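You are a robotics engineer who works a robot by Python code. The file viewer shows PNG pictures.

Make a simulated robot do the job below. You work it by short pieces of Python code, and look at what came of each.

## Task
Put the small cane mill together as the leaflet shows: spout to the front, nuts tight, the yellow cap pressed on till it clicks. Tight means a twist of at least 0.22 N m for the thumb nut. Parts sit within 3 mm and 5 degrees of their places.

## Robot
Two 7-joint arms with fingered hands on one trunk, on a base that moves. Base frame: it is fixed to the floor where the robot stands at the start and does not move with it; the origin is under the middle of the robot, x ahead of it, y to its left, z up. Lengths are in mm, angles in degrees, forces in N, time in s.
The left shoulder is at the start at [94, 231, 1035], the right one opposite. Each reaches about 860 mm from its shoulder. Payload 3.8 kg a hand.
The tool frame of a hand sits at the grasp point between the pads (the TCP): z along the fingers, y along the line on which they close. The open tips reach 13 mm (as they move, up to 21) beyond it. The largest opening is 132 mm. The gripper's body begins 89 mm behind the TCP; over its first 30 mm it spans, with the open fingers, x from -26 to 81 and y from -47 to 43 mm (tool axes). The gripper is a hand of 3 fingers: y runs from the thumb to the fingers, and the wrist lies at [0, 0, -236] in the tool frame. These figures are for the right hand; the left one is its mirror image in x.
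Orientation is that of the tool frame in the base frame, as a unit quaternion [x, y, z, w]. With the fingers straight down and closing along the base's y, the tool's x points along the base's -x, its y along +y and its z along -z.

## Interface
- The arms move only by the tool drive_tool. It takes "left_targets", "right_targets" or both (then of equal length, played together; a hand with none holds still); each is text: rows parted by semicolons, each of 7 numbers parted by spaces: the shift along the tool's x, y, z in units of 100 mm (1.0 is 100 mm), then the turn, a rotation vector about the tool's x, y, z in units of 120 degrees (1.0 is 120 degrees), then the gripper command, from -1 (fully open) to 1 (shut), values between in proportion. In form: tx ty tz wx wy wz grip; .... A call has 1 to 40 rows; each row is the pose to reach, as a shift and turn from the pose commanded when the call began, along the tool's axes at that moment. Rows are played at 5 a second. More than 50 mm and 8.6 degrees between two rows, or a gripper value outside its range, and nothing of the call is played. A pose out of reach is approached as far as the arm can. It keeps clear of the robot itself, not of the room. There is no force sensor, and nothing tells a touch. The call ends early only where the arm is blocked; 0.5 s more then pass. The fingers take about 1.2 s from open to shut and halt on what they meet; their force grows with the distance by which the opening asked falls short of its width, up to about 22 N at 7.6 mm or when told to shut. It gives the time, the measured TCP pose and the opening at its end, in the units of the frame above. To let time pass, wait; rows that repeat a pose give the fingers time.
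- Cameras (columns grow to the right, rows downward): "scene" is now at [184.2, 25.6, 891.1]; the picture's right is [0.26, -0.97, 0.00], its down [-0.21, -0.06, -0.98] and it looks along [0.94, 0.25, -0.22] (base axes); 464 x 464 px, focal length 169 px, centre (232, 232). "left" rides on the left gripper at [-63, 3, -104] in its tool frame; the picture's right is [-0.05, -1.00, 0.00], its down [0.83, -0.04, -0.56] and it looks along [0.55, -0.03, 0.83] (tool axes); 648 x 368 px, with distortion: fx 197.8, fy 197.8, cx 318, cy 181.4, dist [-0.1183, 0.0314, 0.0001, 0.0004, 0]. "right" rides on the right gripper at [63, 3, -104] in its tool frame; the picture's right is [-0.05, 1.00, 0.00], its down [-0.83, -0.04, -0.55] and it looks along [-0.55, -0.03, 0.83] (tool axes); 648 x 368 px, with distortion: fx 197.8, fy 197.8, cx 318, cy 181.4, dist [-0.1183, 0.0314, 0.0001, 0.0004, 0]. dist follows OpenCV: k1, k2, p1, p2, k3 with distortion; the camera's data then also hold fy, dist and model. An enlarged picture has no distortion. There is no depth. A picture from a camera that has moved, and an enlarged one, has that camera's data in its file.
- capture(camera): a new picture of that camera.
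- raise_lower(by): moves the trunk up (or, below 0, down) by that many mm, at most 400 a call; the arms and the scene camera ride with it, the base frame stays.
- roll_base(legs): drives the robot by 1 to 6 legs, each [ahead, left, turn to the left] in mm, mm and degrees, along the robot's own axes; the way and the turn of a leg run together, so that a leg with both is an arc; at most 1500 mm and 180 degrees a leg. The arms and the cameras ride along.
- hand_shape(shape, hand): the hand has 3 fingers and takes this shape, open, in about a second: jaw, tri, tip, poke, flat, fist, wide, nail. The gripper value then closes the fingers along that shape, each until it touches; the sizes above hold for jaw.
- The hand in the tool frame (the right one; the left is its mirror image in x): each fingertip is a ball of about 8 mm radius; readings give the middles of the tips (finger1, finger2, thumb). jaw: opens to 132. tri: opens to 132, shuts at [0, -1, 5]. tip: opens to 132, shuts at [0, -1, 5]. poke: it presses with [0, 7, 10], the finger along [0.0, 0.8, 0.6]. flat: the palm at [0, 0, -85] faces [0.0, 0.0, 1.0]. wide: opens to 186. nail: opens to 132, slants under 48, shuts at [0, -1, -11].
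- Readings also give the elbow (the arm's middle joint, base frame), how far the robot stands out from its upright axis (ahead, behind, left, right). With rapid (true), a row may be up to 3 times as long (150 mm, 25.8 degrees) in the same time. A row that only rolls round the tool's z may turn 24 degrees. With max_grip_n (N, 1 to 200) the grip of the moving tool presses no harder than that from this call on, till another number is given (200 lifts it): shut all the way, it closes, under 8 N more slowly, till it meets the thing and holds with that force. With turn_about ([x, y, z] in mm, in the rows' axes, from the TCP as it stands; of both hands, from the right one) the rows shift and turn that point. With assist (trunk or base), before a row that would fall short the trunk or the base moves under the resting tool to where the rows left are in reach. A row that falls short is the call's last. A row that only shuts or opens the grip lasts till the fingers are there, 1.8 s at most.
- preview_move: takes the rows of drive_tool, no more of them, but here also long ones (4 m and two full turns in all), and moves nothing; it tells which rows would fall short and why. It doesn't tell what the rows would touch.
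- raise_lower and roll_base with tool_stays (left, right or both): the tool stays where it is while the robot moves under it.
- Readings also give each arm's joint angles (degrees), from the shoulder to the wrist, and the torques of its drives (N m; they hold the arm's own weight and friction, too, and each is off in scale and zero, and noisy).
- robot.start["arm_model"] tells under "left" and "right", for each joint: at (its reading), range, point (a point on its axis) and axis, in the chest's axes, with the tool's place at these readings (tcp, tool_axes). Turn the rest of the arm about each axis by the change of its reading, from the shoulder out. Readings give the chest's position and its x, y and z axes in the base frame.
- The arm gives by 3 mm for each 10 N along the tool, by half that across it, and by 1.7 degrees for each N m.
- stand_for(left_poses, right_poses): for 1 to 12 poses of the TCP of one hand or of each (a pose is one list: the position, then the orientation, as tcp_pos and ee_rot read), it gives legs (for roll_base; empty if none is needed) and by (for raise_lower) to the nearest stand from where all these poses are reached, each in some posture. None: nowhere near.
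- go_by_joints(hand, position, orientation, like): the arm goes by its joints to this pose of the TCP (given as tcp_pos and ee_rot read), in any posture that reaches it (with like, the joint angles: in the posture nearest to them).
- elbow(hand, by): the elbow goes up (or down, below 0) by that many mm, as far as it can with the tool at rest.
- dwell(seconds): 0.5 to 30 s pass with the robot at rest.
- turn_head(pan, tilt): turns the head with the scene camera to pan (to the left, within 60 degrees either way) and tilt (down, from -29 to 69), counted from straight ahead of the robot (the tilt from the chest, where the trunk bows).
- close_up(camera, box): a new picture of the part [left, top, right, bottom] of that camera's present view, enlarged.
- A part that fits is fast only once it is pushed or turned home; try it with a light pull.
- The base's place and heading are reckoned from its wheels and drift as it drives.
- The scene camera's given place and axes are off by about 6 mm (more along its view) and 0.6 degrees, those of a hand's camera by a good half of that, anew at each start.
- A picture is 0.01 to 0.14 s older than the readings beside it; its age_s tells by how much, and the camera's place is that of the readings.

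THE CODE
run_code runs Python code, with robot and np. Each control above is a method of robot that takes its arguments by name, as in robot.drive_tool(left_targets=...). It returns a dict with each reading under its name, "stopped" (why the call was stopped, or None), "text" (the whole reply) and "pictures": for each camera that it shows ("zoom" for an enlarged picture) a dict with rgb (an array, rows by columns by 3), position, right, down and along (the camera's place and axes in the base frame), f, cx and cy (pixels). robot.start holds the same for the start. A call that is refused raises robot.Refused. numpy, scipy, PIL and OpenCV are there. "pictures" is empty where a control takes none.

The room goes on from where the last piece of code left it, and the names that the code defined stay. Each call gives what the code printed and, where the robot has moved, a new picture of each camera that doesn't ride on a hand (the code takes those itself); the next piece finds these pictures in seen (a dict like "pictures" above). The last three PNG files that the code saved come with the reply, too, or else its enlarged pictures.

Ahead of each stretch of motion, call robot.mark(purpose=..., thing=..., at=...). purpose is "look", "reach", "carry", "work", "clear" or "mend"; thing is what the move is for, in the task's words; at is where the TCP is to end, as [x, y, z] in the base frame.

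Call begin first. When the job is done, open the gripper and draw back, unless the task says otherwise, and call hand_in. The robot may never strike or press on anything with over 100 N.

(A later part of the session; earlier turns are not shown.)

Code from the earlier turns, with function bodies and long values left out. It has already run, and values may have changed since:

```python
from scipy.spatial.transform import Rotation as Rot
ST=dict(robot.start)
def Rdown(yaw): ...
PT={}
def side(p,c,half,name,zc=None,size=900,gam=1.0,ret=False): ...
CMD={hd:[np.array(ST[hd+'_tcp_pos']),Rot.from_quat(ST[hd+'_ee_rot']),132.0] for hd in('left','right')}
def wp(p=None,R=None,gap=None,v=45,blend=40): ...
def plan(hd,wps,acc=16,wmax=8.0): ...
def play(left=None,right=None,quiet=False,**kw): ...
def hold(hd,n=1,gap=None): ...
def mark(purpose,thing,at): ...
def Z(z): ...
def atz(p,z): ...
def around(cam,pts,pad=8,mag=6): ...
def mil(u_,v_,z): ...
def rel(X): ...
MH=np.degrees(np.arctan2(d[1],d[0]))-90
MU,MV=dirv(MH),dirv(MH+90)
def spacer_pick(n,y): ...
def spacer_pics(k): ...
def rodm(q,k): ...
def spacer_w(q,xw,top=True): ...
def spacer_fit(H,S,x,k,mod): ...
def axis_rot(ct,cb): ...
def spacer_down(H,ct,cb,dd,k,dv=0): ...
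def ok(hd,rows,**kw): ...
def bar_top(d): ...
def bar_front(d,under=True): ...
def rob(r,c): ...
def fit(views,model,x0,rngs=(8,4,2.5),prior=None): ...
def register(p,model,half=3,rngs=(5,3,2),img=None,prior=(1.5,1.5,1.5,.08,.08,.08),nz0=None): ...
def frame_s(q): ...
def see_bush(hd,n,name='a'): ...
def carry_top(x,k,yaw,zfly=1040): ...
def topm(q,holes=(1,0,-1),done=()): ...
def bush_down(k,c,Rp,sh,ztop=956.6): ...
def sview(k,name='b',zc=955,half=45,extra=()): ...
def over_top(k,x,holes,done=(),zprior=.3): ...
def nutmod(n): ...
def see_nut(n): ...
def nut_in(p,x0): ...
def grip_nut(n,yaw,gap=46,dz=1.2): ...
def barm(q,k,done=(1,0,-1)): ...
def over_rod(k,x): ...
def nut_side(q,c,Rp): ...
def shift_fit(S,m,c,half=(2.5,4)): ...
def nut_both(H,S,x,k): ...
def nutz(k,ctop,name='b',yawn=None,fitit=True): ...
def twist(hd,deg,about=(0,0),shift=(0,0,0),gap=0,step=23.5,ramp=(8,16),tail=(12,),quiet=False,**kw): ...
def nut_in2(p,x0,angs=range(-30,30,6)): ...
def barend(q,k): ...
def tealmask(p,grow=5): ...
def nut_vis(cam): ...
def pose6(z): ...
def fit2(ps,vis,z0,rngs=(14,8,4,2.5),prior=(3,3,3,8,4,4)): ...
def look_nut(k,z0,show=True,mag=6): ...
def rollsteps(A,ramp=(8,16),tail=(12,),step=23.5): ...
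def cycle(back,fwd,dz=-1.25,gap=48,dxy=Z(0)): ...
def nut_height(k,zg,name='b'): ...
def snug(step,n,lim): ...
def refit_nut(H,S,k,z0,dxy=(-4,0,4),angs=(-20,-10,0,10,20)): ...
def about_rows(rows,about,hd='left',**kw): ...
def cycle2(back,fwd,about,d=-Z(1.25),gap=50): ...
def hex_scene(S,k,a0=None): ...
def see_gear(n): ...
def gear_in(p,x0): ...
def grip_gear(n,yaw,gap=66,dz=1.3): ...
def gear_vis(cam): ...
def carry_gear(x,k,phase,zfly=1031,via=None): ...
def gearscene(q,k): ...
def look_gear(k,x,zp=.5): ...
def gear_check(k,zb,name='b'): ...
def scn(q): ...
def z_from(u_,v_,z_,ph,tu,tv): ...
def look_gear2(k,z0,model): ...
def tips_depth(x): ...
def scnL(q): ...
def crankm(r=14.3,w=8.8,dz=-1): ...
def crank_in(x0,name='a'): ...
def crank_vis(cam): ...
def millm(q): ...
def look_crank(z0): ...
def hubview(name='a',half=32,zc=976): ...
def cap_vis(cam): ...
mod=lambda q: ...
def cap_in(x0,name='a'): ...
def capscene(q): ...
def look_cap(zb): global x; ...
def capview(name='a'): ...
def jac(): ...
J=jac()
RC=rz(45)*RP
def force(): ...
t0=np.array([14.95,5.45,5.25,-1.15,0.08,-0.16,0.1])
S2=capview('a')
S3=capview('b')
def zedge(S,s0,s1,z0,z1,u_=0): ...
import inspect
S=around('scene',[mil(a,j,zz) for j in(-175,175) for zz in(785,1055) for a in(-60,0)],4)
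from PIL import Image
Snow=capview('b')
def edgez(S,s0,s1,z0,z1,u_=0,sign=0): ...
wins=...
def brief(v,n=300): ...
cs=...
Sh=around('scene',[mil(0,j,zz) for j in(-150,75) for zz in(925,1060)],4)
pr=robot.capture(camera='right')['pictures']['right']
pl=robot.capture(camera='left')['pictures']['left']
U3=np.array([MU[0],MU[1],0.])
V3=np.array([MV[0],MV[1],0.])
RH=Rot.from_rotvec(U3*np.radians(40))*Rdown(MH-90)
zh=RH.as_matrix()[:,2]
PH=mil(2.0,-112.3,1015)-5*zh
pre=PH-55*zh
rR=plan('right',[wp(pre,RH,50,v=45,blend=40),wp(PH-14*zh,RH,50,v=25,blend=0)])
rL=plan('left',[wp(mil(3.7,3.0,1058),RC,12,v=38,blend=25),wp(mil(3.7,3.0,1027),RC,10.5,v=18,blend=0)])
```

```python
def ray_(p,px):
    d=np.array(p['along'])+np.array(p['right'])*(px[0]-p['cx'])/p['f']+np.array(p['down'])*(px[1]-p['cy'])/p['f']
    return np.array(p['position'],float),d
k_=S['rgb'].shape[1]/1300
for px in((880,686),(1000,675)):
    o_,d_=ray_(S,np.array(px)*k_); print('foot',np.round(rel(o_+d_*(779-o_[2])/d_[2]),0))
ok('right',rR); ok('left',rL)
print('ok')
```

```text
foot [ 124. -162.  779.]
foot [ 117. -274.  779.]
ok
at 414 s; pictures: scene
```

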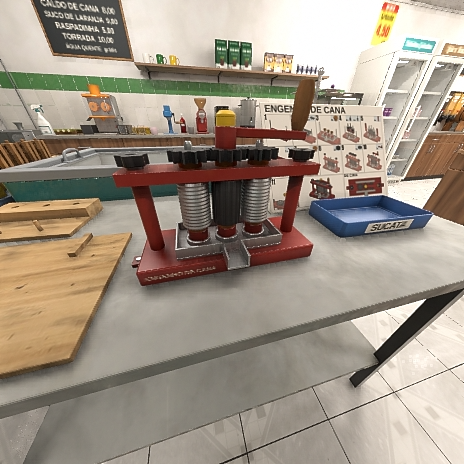

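```python
rR=plan('right',[wp(pre,RH,50,v=45,blend=40),wp(PH,RH,50,v=25,blend=0)])
rL=plan('left',[wp(mil(3.7,3.0,1058),RC,12,v=34,blend=25),wp(mil(3.7,3.0,1027),RC,10.5,v=18,blend=0)])
print(len(rR),len(rL))
n_=max(len(rR),len(rL)); rR=rR+[rR[-1]]*(n_-len(rR)); rL=rL+[rL[-1]]*(n_-len(rL))
ok('right',rR); ok('left',rL)
mark('mend','crank handle and yellow cap',PH)
r=play(left=rL,right=rR,max_grip_n=200)
S4=capview('b')
Sh=around('scene',[mil(0,j,zz) for j in(-170,75) for zz in(925,1075)],4); Sh['nz']=S4['nz']
side(Sh,mil(0,-112,1010),50,'a',zc=1015,size=800,gam=0.7)
pr=robot.close_up(camera='right',box=[230,80,410,260])['pictures']['zoom']
Image.fromarray(pr['rgb']).resize((800,int(800*pr['rgb'].shape[0]/pr['rgb'].shape[1])),Image.LANCZOS).save('cmp.png')
for hd_ in('left','right'): print(hd_,np.round(rel(np.array(ST[hd_+'_tcp_pos'])),1),np.round(rel(CMD[hd_][0]),1))
```

```text
11 11
left t=416.8 meas [ 656.8 -188.1 1028.3] yaw 112.11 tilt [-2.86 -0.97] | meas-cmd [ 1.2  -3.63  1.3 ] rot [ 0.16  0.09 -0.07] gap 12.3 tips [[-11.8, 11.2, 4.0], [12.3, 11.8, 4.2], [-0.4, -11.0, 1.7]]
   q [132.5, 30.0, -87.9, 79.7, -61.5, 86.2, 74.7] tq [15.38, 5.47, 5.37, -1.16, 0.12, -0.1, 0.09]
right t=416.8 meas [ 698.8 -295.9 1021.3] yaw -67.60 tilt [-13.7   34.08] | meas-cmd [ 0.03 -1.04  2.47] rot [-0.02 -0.28  0.01] gap 49.6 tips [[12.0, 31.4, 5.5], [-12.5, 32.4, 5.2], [0.0, -33.5, 4.2]]
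   q [95.0, 91.8, -67.4, 111.2, 133.6, -63.1, 34.8] tq [11.39, 5.25, 4.77, -0.92, 0.61, 0.34, -0.22]
register scene [ 0.56  1.41 -0.2  -0.06  0.01  0.08] inl 0.22
left [   3.4   -0.8 1028.3] [   3.7    3.  1027. ]
right [   1.6 -116.5 1021.3] [   2.  -115.5 1018.8]
at 417 s; pictures: scene, b.png, a.png, cmp.png
```

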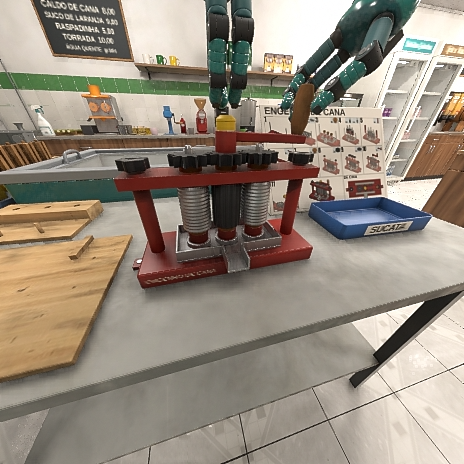

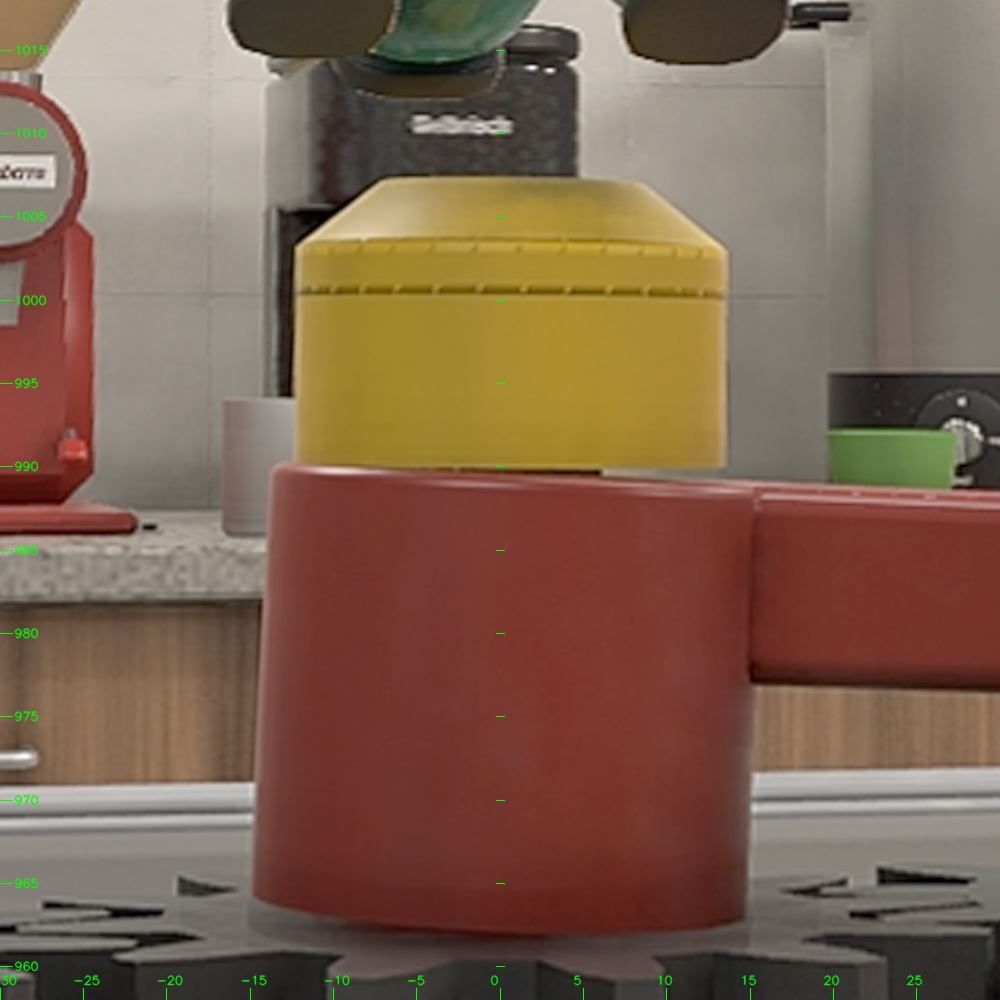

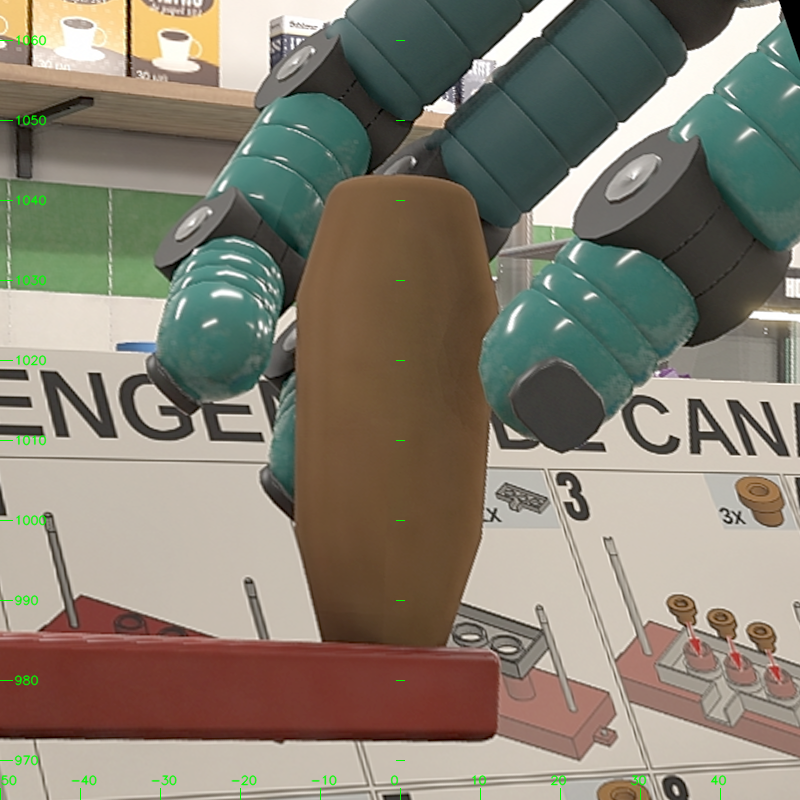

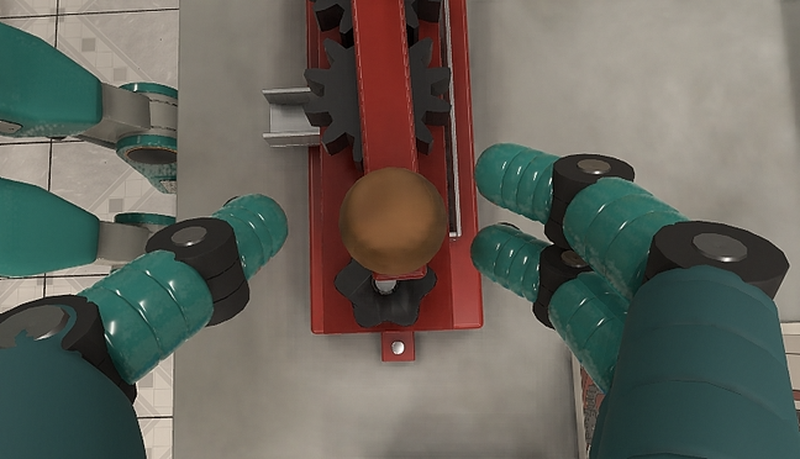

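```python
PH2=CMD['right'][0]+2.5*U3
mark('reach','crank handle',PH2)
r=play(right=[(PH2,RH,36),(PH2,RH,0)],max_grip_n=3)
pz=mil(3.7,3.0,998.5)
mark('work','yellow cap',pz)
rL=[(mil(3.7,3.0,z_),RC,10.5) for z_ in(1020,1012,1005,1000,998.5,998.5,998.5,998.5)]
up=lambda f_:(PH2+f_*(Z(6.5)+3.5*V3),Rot.from_rotvec(U3*np.radians(-2.4*f_))*RH,0)
rR=[up(f_) for f_ in(0,0,0,0,0.25,0.6,0.9,1.0)]
r=play(left=rL,right=rR)
force()
S5=capview('b')
for k_ in('cap bot R','cap top','arm bot 20','arm bot 45','arm bot 65','hub bot R','hub bot L'):
    w=list(wins[k_]); w[2]-=2; w[3]+=(2.5 if 'arm' in k_ else 0)
    print(k_,zedge(S4,*wins[k_]),zedge(S5,*w))
```

```text
right t=418.7 meas [ 702.2 -296.6 1020. ] yaw -67.60 tilt [-13.7   34.08] | meas-cmd [ 1.12 -2.69  1.17] rot [-0.02 -0.28  0.01] gap 21.9 tips [[12.2, 17.8, 5.3], [-11.4, 18.4, 4.9], [-0.2, -20.0, 4.3]]
   q [95.0, 91.4, -67.3, 110.5, 133.5, -63.3, 34.6] tq [11.63, 4.46, 4.49, -0.63, 0.43, 0.32, -0.16]
left t=420.9 meas [ 656.7 -187.8 1012. ] yaw 112.28 tilt [-2.23 -1.26] | meas-cmd [ 1.1  -3.33 13.5 ] rot [-0.13 -0.55  0.1 ] gap 16.1 tips [[-12.3, 12.8, 5.2], [11.6, 14.9, 4.0], [-0.3, -13.4, 1.8]]
   q [132.6, 30.1, -90.5, 81.1, -61.2, 82.8, 74.7] tq [6.07, -0.3, -0.96, 2.11, -0.1, -0.72, 0.11]
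right t=420.9 meas [ 698.3 -292.5 1028. ] yaw -67.69 tilt [-12.8   32.15] | meas-cmd [-1.46 -1.83  2.67] rot [-0.31 -0.44 -0.09] gap 21.6 tips [[12.1, 17.2, 5.3], [-11.4, 18.4, 4.9], [0.6, -18.7, 4.0]]
   q [98.1, 90.5, -67.8, 111.1, 131.0, -65.2, 38.7] tq [12.52, 3.87, 5.09, -0.7, 0.95, 0.51, -0.09]
Traceback (most recent call last):
  File "code199", line 10, in <module>
    force()
    ~~~~~^^
  File "code175", line 5, in force
    F=np.linalg.lstsq(J*w[:,None],(np.array(ST['left_joint torques'])-t0)*w,rcond=None)[0]; print('force of the hand',np.round(F,1)); return F
                        ~^^^^^^^^
TypeError: tuple indices must be integers or slices, not tuple
at 421 s; pictures: scene
```

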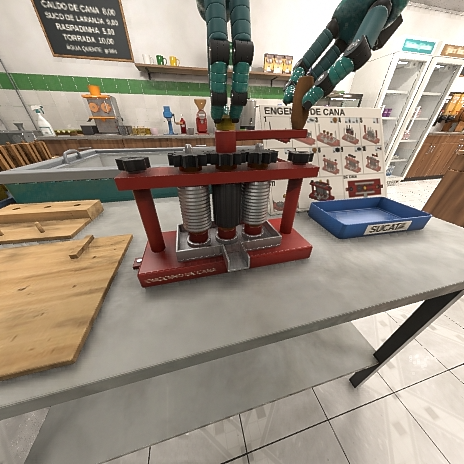

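```python
def force():
    F=np.linalg.lstsq(J,np.array(ST['left_joint torques'])-t0,rcond=None)[0]; print('force of the hand',np.round(F,1)); return F
force()
S5=capview('b')
for k_ in('cap bot R','cap top','arm bot 20','arm bot 45','arm bot 65','hub bot R','hub bot L'):
    ww=list(wins[k_]); ww[2]-=(2 if 'cap' in k_ else 0); ww[3]+=(2.5 if 'arm' in k_ else 0)
    print(k_,zedge(S4,*wins[k_]),zedge(S5,*ww))
```

```text
force of the hand [  0.   -2.4 -23. ]
register scene [ 0.55  1.42 -0.22 -0.06  0.01  0.08] inl 0.23
cap bot R 989.93 988.79
cap top 1007.38 1007.14
arm bot 20 976.77 977.37
arm bot 45 975.94 978.21
arm bot 65 975.31 978.86
hub bot R 961.98 961.83
hub bot L 962.94 962.14
at 421 s; pictures: b.png
```

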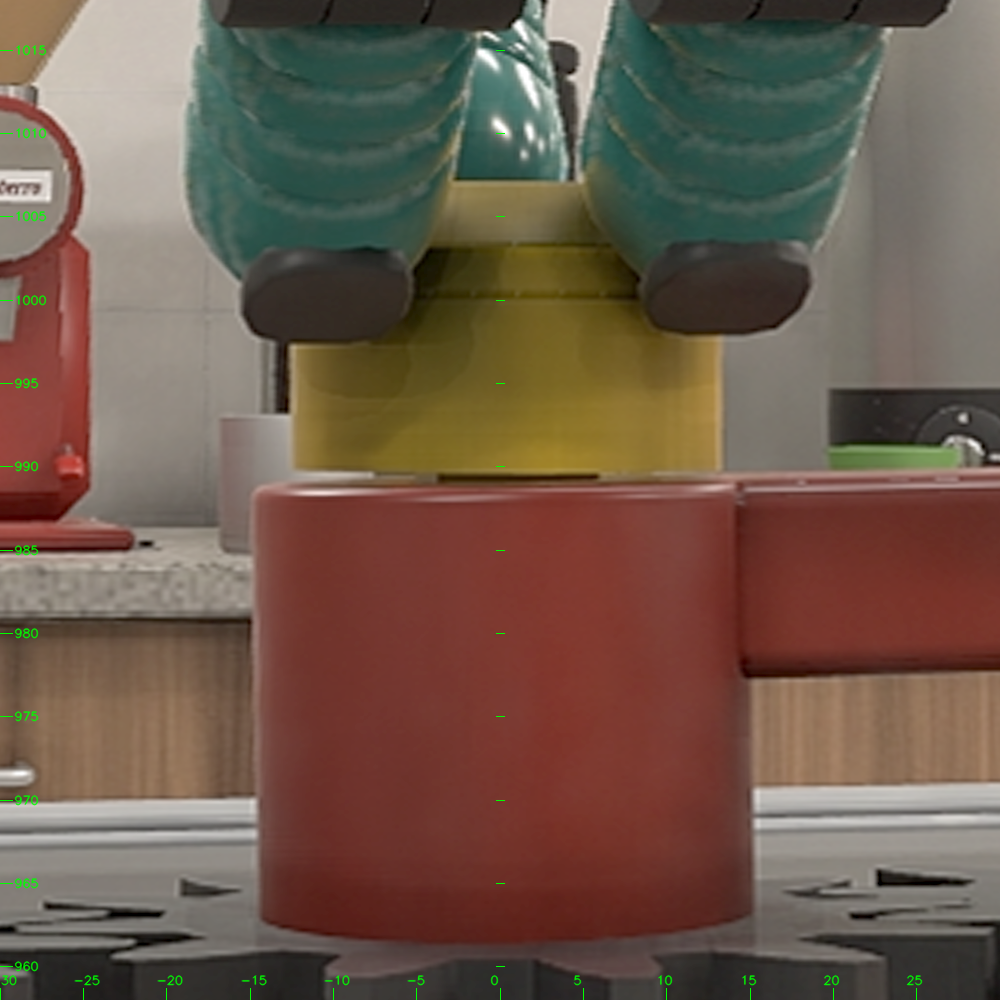

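```python
pz=mil(3.7,3.5,989)
mark('work','yellow cap',pz)
r=play(left=[(mil(3.7,3.2,994),RC,10.0),(pz,RC,9.5)])
force()
S6=capview('b')
for n_,q_ in(('S3',S3),('S4',S4),('S2',S2),('S5',S5),('S6',S6)):
    print(n_,zedge(q_,-2,3,1005.8,1009),zedge(q_,-11,-8,989.2,990.6),zedge(q_,8,12,989.3,990.6),zedge(q_,62,68,973.5,980))
```

```text
left t=421.7 meas [ 655.4 -188.1 1012.2] yaw 112.19 tilt [-1.94 -1.45] | meas-cmd [-0.01 -4.09 23.2 ] rot [-0.32 -0.83  0.01] gap 17.2 tips [[-12.0, 13.0, 4.0], [12.1, 16.6, 4.4], [-0.3, -13.4, 1.8]]
   q [132.5, 30.3, -90.4, 81.5, -61.5, 82.3, 75.0] tq [-0.68, -3.68, -5.1, 4.46, 0.06, -0.58, 0.1]
force of the hand [ -1.4  -2.7 -38.5]
register scene [ 0.57  1.37 -0.23 -0.06  0.01  0.08] inl 0.2
S3 1007.45 989.68 989.92 975.25
S4 1007.38 989.66 989.93 975.31
S2 1007.27 989.55 989.73 975.33
S5 1007.14 989.71 989.46 978.88
S6 1007.08 989.65 989.46 979.02
at 422 s; pictures: scene, b.png
```

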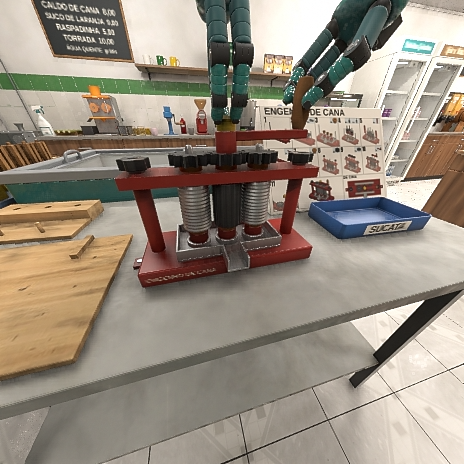

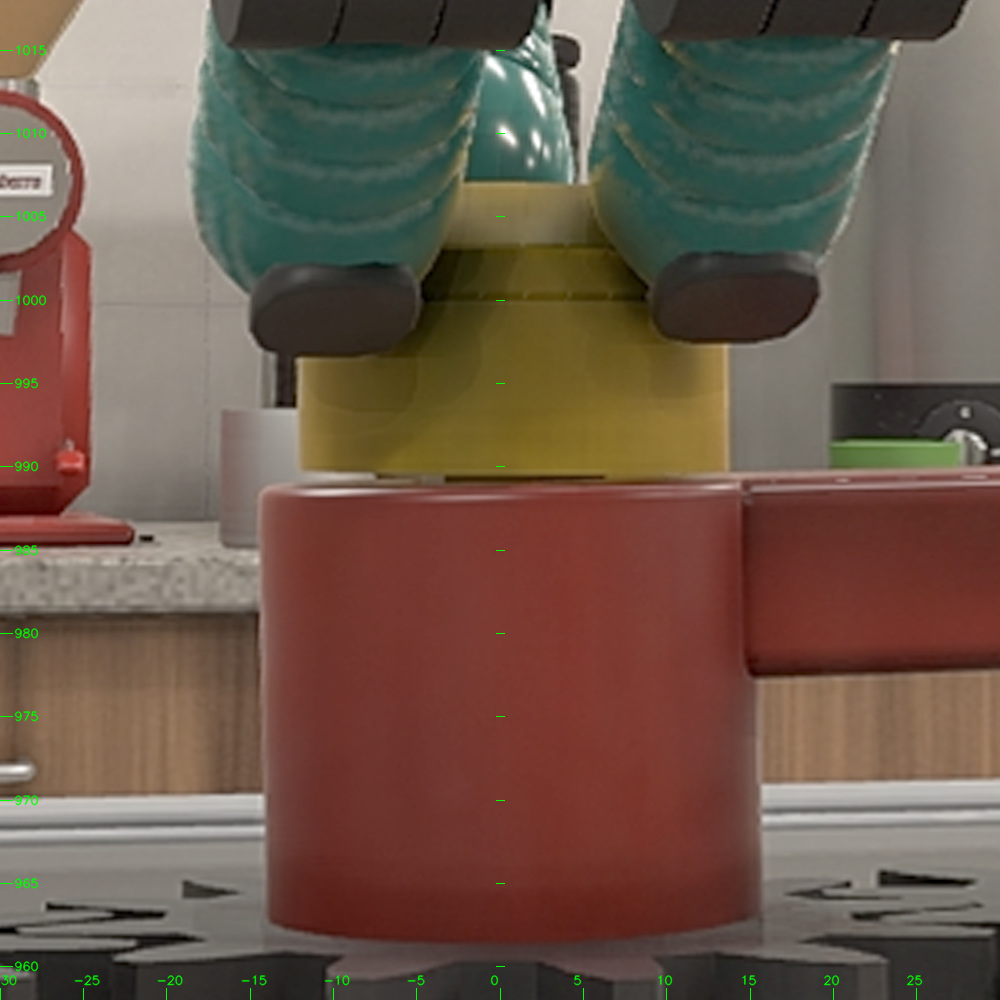

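```python
pg=mil(3.0,3.0,1003.5)
mark('work','yellow cap',pg+Z(2.5))
rL=[(mil(3.7,3.2,1000),RC,10),(mil(3.5,3.0,1009),RC,18),(mil(3.2,3.0,1009.5),RC,33),(mil(3.0,3.0,1006),RC,33),(pg,RC,33)]
rR=[up(f_) for f_ in(0.85,0.7,0.65,0.65,0.65)]
r=play(left=rL,right=rR)
r=play(left=[(pg,RC,0)],max_grip_n=2.5)
F0=force(); S7=capview('a')
r=play(left=[(pg+Z(1.3),RC,0),(pg+Z(2.6),RC,0)])
F1=force(); S8=capview('b')
for n_,q_ in(('S6',S6),('S7',S7),('S8',S8)):
    print(n_,zedge(q_,-2,3,1005.8,1009.5),zedge(q_,-2,3,989.2,992),zedge(q_,62,68,973.5,980))
```

```text
left t=423.7 meas [ 654.7 -188.6 1005.3] yaw 112.10 tilt [-2.8  -0.88] | meas-cmd [-0.25 -3.87  1.8 ] rot [ 0.25  0.02 -0.08] gap 32.8 tips [[-12.3, 24.5, 6.0], [12.2, 25.0, 5.1], [0.9, -25.9, 3.4]]
   q [132.2, 29.9, -90.7, 81.6, -61.5, 82.6, 75.2] tq [15.37, 4.25, 5.02, -1.36, 0.05, -0.14, 0.11]
right t=423.7 meas [ 698.9 -292.8 1025. ] yaw -67.42 tilt [-12.99  32.95] | meas-cmd [-1.32 -0.99  1.94] rot [-0.05 -0.58 -0.01] gap 21.3 tips [[12.2, 16.0, 4.9], [-11.4, 18.4, 4.9], [0.6, -18.7, 4.0]]
   q [97.2, 90.9, -67.6, 111.2, 131.8, -64.4, 37.4] tq [11.64, 4.45, 4.84, -0.91, 0.67, 0.48, -0.2]
left t=424.8 meas [ 654.6 -188.6 1004.9] yaw 112.10 tilt [-2.8  -0.88] | meas-cmd [-0.35 -3.87  1.4 ] rot [ 0.25  0.02 -0.08] gap 17.5 tips [[-13.1, 15.7, 6.0], [12.4, 18.5, 6.0], [0.0, -18.0, 4.0]]
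   q [132.2, 29.9, -90.7, 81.6, -61.5, 82.6, 75.2] tq [15.07, 4.93, 5.23, -1.31, 0.16, -0.14, 0.15]
force of the hand [ 0.3 -0.7 -0.3]
register scene [ 0.58  1.32 -0.25 -0.06  0.01  0.08] inl 0.21
left t=425.5 meas [ 654.9 -189.1 1005.7] yaw 112.11 tilt [-2.71 -0.94] | meas-cmd [-0.05 -4.37 -0.4 ] rot [ 0.19 -0.07 -0.07] gap 16.7 tips [[-12.1, 15.4, 4.8], [12.3, 20.3, 6.4], [-0.2, -17.5, 5.2]]
   q [132.3, 29.9, -90.7, 81.5, -61.4, 82.8, 75.0] tq [17.06, 6.16, 6.34, -2.29, 0.24, 0.11, -0.01]
force of the hand [0.5 0.  4.6]
register scene [ 0.59  1.26 -0.24 -0.06  0.01  0.08] inl 0.19
S6 1007.08 989.5 979.02
S7 1007.72 989.7 977.21
S8 1007.34 989.75 977.15
at 426 s; pictures: scene, a.png, b.png
```

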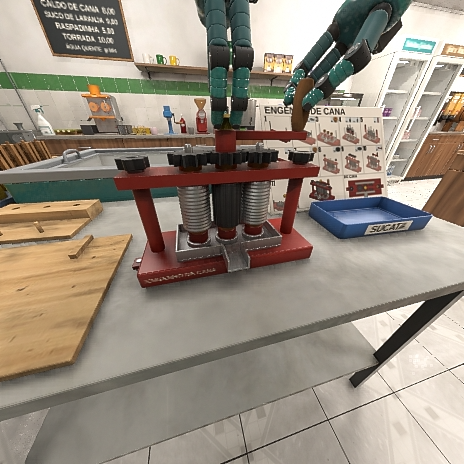

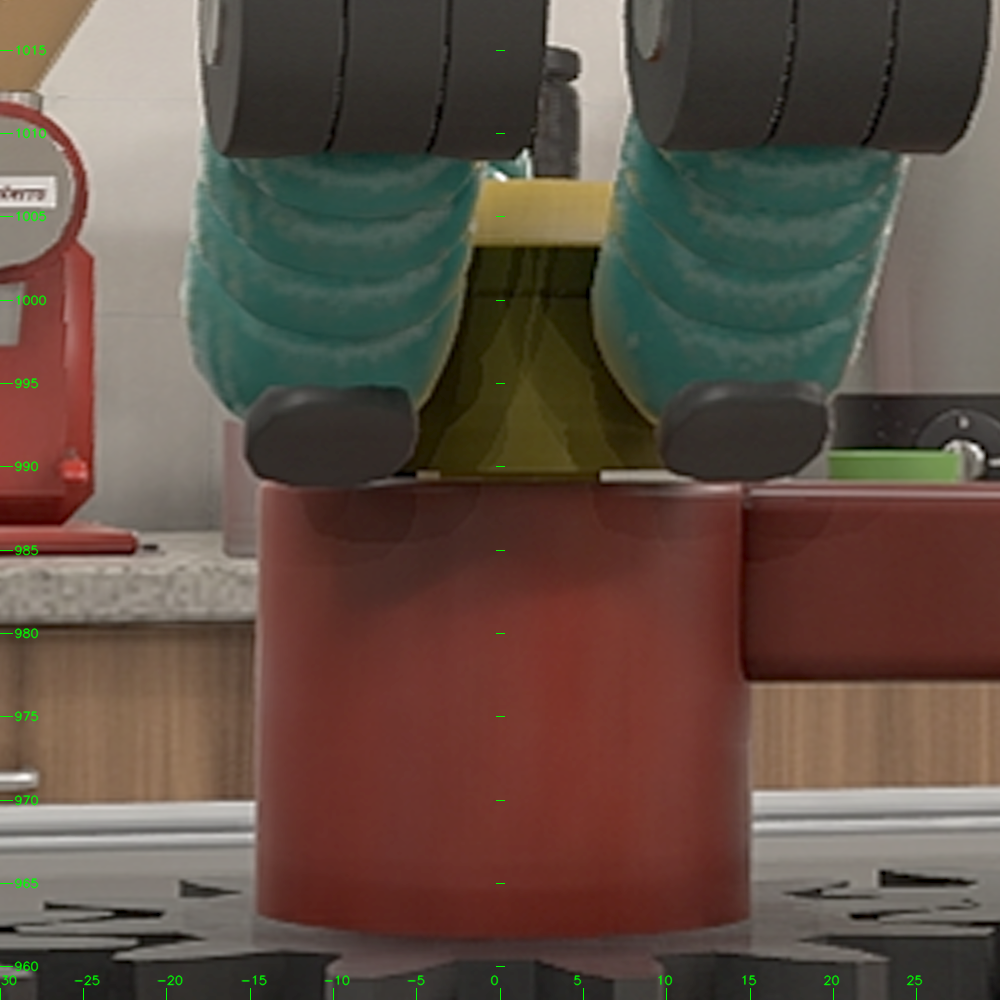

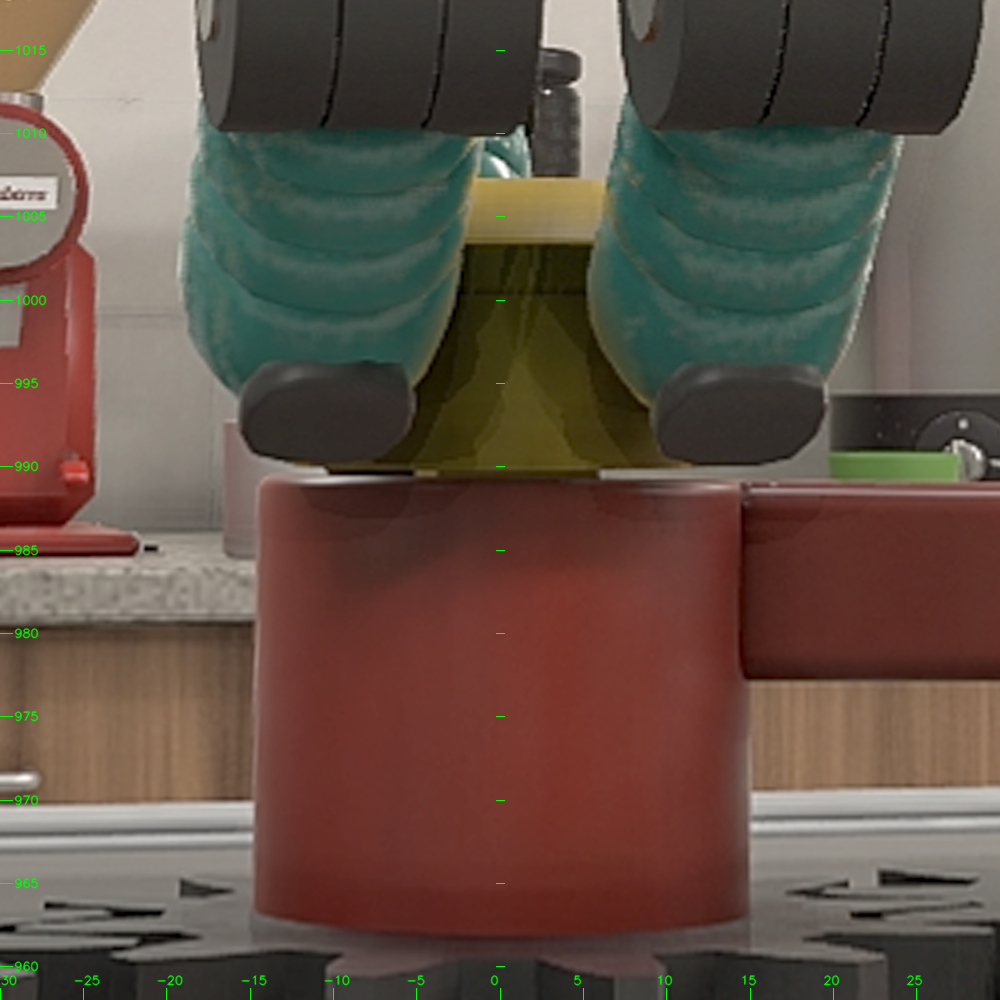

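```python
endL=mil(-60,190,1075); endR=mil(-60,-270,1085)
p1=up(0.1)
mark('clear','yellow cap and crank handle',endL)
r=play(left=[(pg+Z(1.0),RC,20),(pg+Z(1.0),RC,36),(pg+Z(1.0),RC,38)],right=[up(0.3),(p1[0],p1[1],0),(p1[0],p1[1],50)],max_grip_n=2.5)
print(ST['left_finger_gap'],ST['right_finger_gap'])
assert ST['left_finger_gap']>28 and ST['right_finger_gap']>32
rL=plan('left',[wp(pg+Z(22),RC,42,v=22,blend=8),wp(atz(pg,1062),None,None,blend=20),wp(endL,Rdown(MH+70),60)])
rR=plan('right',[wp(p1[0]-60*zh,RH,54,v=25,blend=25),wp(endR,Rot.from_rotvec(U3*np.radians(25))*Rdown(MH-80),60)])
print(len(rL),len(rR))
n_=max(len(rR),len(rL)); rR=rR+[rR[-1]]*(n_-len(rR)); rL=rL+[rL[-1]]*(n_-len(rL))
ok('left',rL); ok('right',rR)
r=play(left=rL,right=rR,max_grip_n=200)
S9=capview('b')
print(zedge(S9,-2,3,1005.8,1009.5),zedge(S9,8,12,989.3,992),zedge(S9,62,68,973.5,980))
S=around('scene',[mil(a,j,zz) for j in(-160,160) for zz in(790,1050) for a in(-50,0)],4)
im=Image.fromarray(np.asarray(S['rgb']).astype(np.uint8)); im=im.resize((1200,int(1200*im.size[1]/im.size[0])),Image.LANCZOS); im.save('final_mill3.png')
```

```text
left t=427.2 meas [ 655.  -189.2 1005.4] yaw 112.11 tilt [-2.71 -0.94] | meas-cmd [ 0.05 -4.47  0.9 ] rot [ 0.19 -0.07 -0.07] gap 38.5 tips [[-12.8, 26.5, 5.7], [12.9, 26.7, 4.8], [0.5, -28.4, 3.4]]
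   q [132.2, 29.8, -90.7, 81.5, -61.5, 82.8, 75.0] tq [15.43, 4.86, 5.32, -1.61, 0.15, -0.02, 0.11]
right t=427.2 meas [ 699.8 -295.8 1022.1] yaw -67.33 tilt [-13.64  33.75] | meas-cmd [-1.15 -2.21  2.62] rot [-0.17 -0.42  0.22] gap 49.0 tips [[11.9, 32.8, 5.3], [-12.8, 33.6, 4.7], [0.6, -33.5, 3.6]]
   q [95.8, 91.4, -67.4, 111.0, 133.0, -63.5, 35.5] tq [11.81, 4.42, 4.38, -0.55, 0.57, 0.38, -0.24]
38.5 49.0
8 8
left t=429.3 meas [ 526.   -38.8 1074.7] yaw 92.27 tilt [-0.    0.16] | meas-cmd [-0.02 -3.44 -0.3 ] rot [0.16 0.   0.09] gap 59.6 tips [[-11.7, 38.0, 5.5], [11.5, 36.3, 5.1], [-0.3, -39.3, 3.4]]
   q [132.7, 66.4, -82.0, 115.9, -60.7, 90.0, 57.3] tq [12.4, 0.78, 4.81, -2.02, 0.16, 0.02, 0.08]
right t=429.3 meas [ 697.5 -463.  1087.8] yaw -56.61 tilt [-8.82 22.49] | meas-cmd [-2.18 -1.68  2.8 ] rot [ 0.08 -0.37  0.04] gap 58.7 tips [[11.9, 36.8, 5.2], [-11.6, 38.4, 4.8], [0.8, -37.5, 4.8]]
   q [97.2, 111.2, -60.0, 108.6, 134.1, -88.6, 17.4] tq [7.28, 4.1, 4.17, -1.02, 0.36, 0.11, -0.09]
register scene [ 0.6   1.33 -0.24 -0.06  0.01  0.08] inl 0.19
1007.3 989.8 975.6
at 429 s; pictures: scene, b.png, final_mill3.png
```

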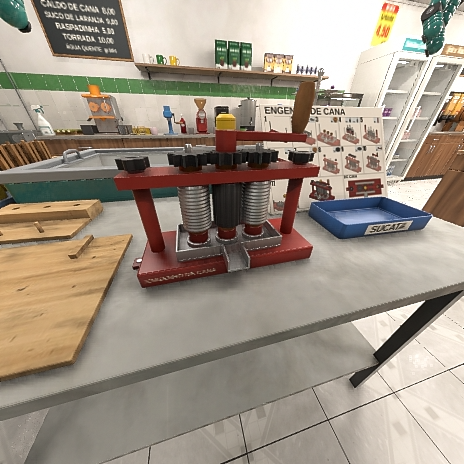

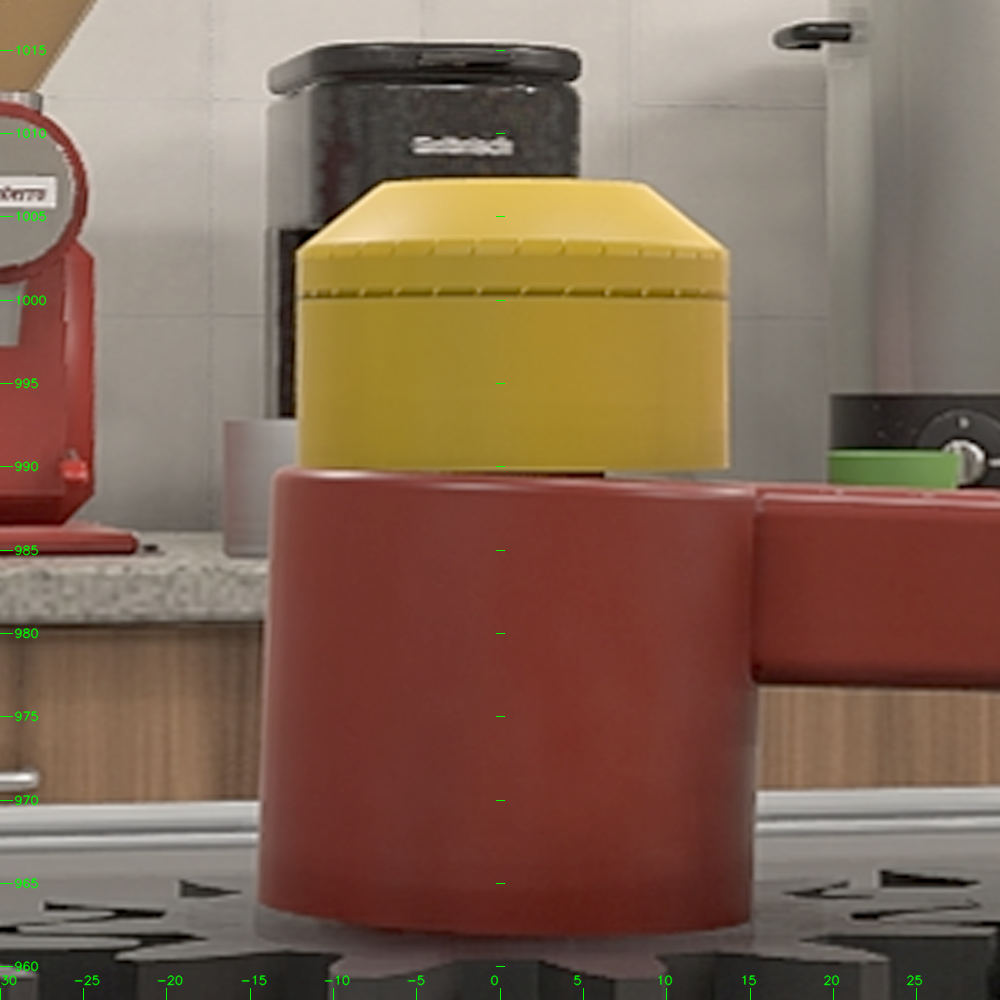

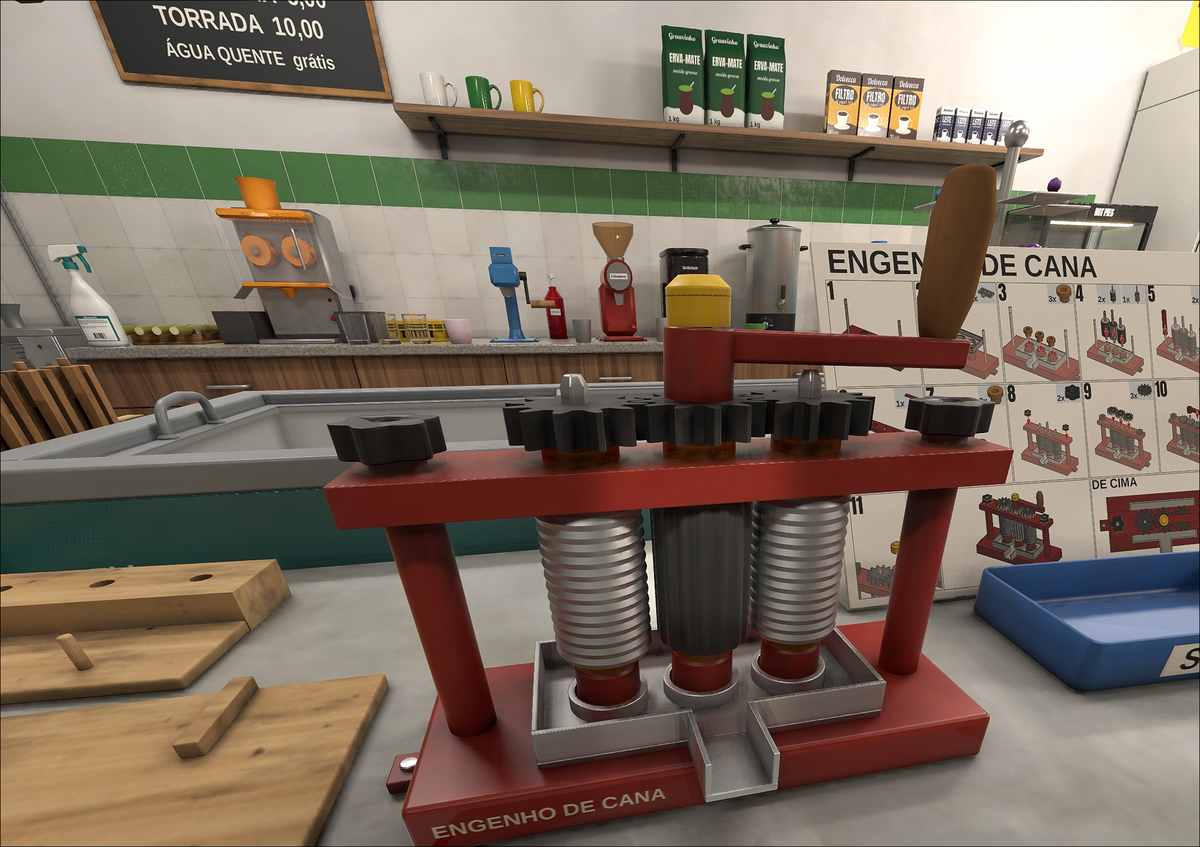

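Request:
hand_in()

```text
Handed in.
```

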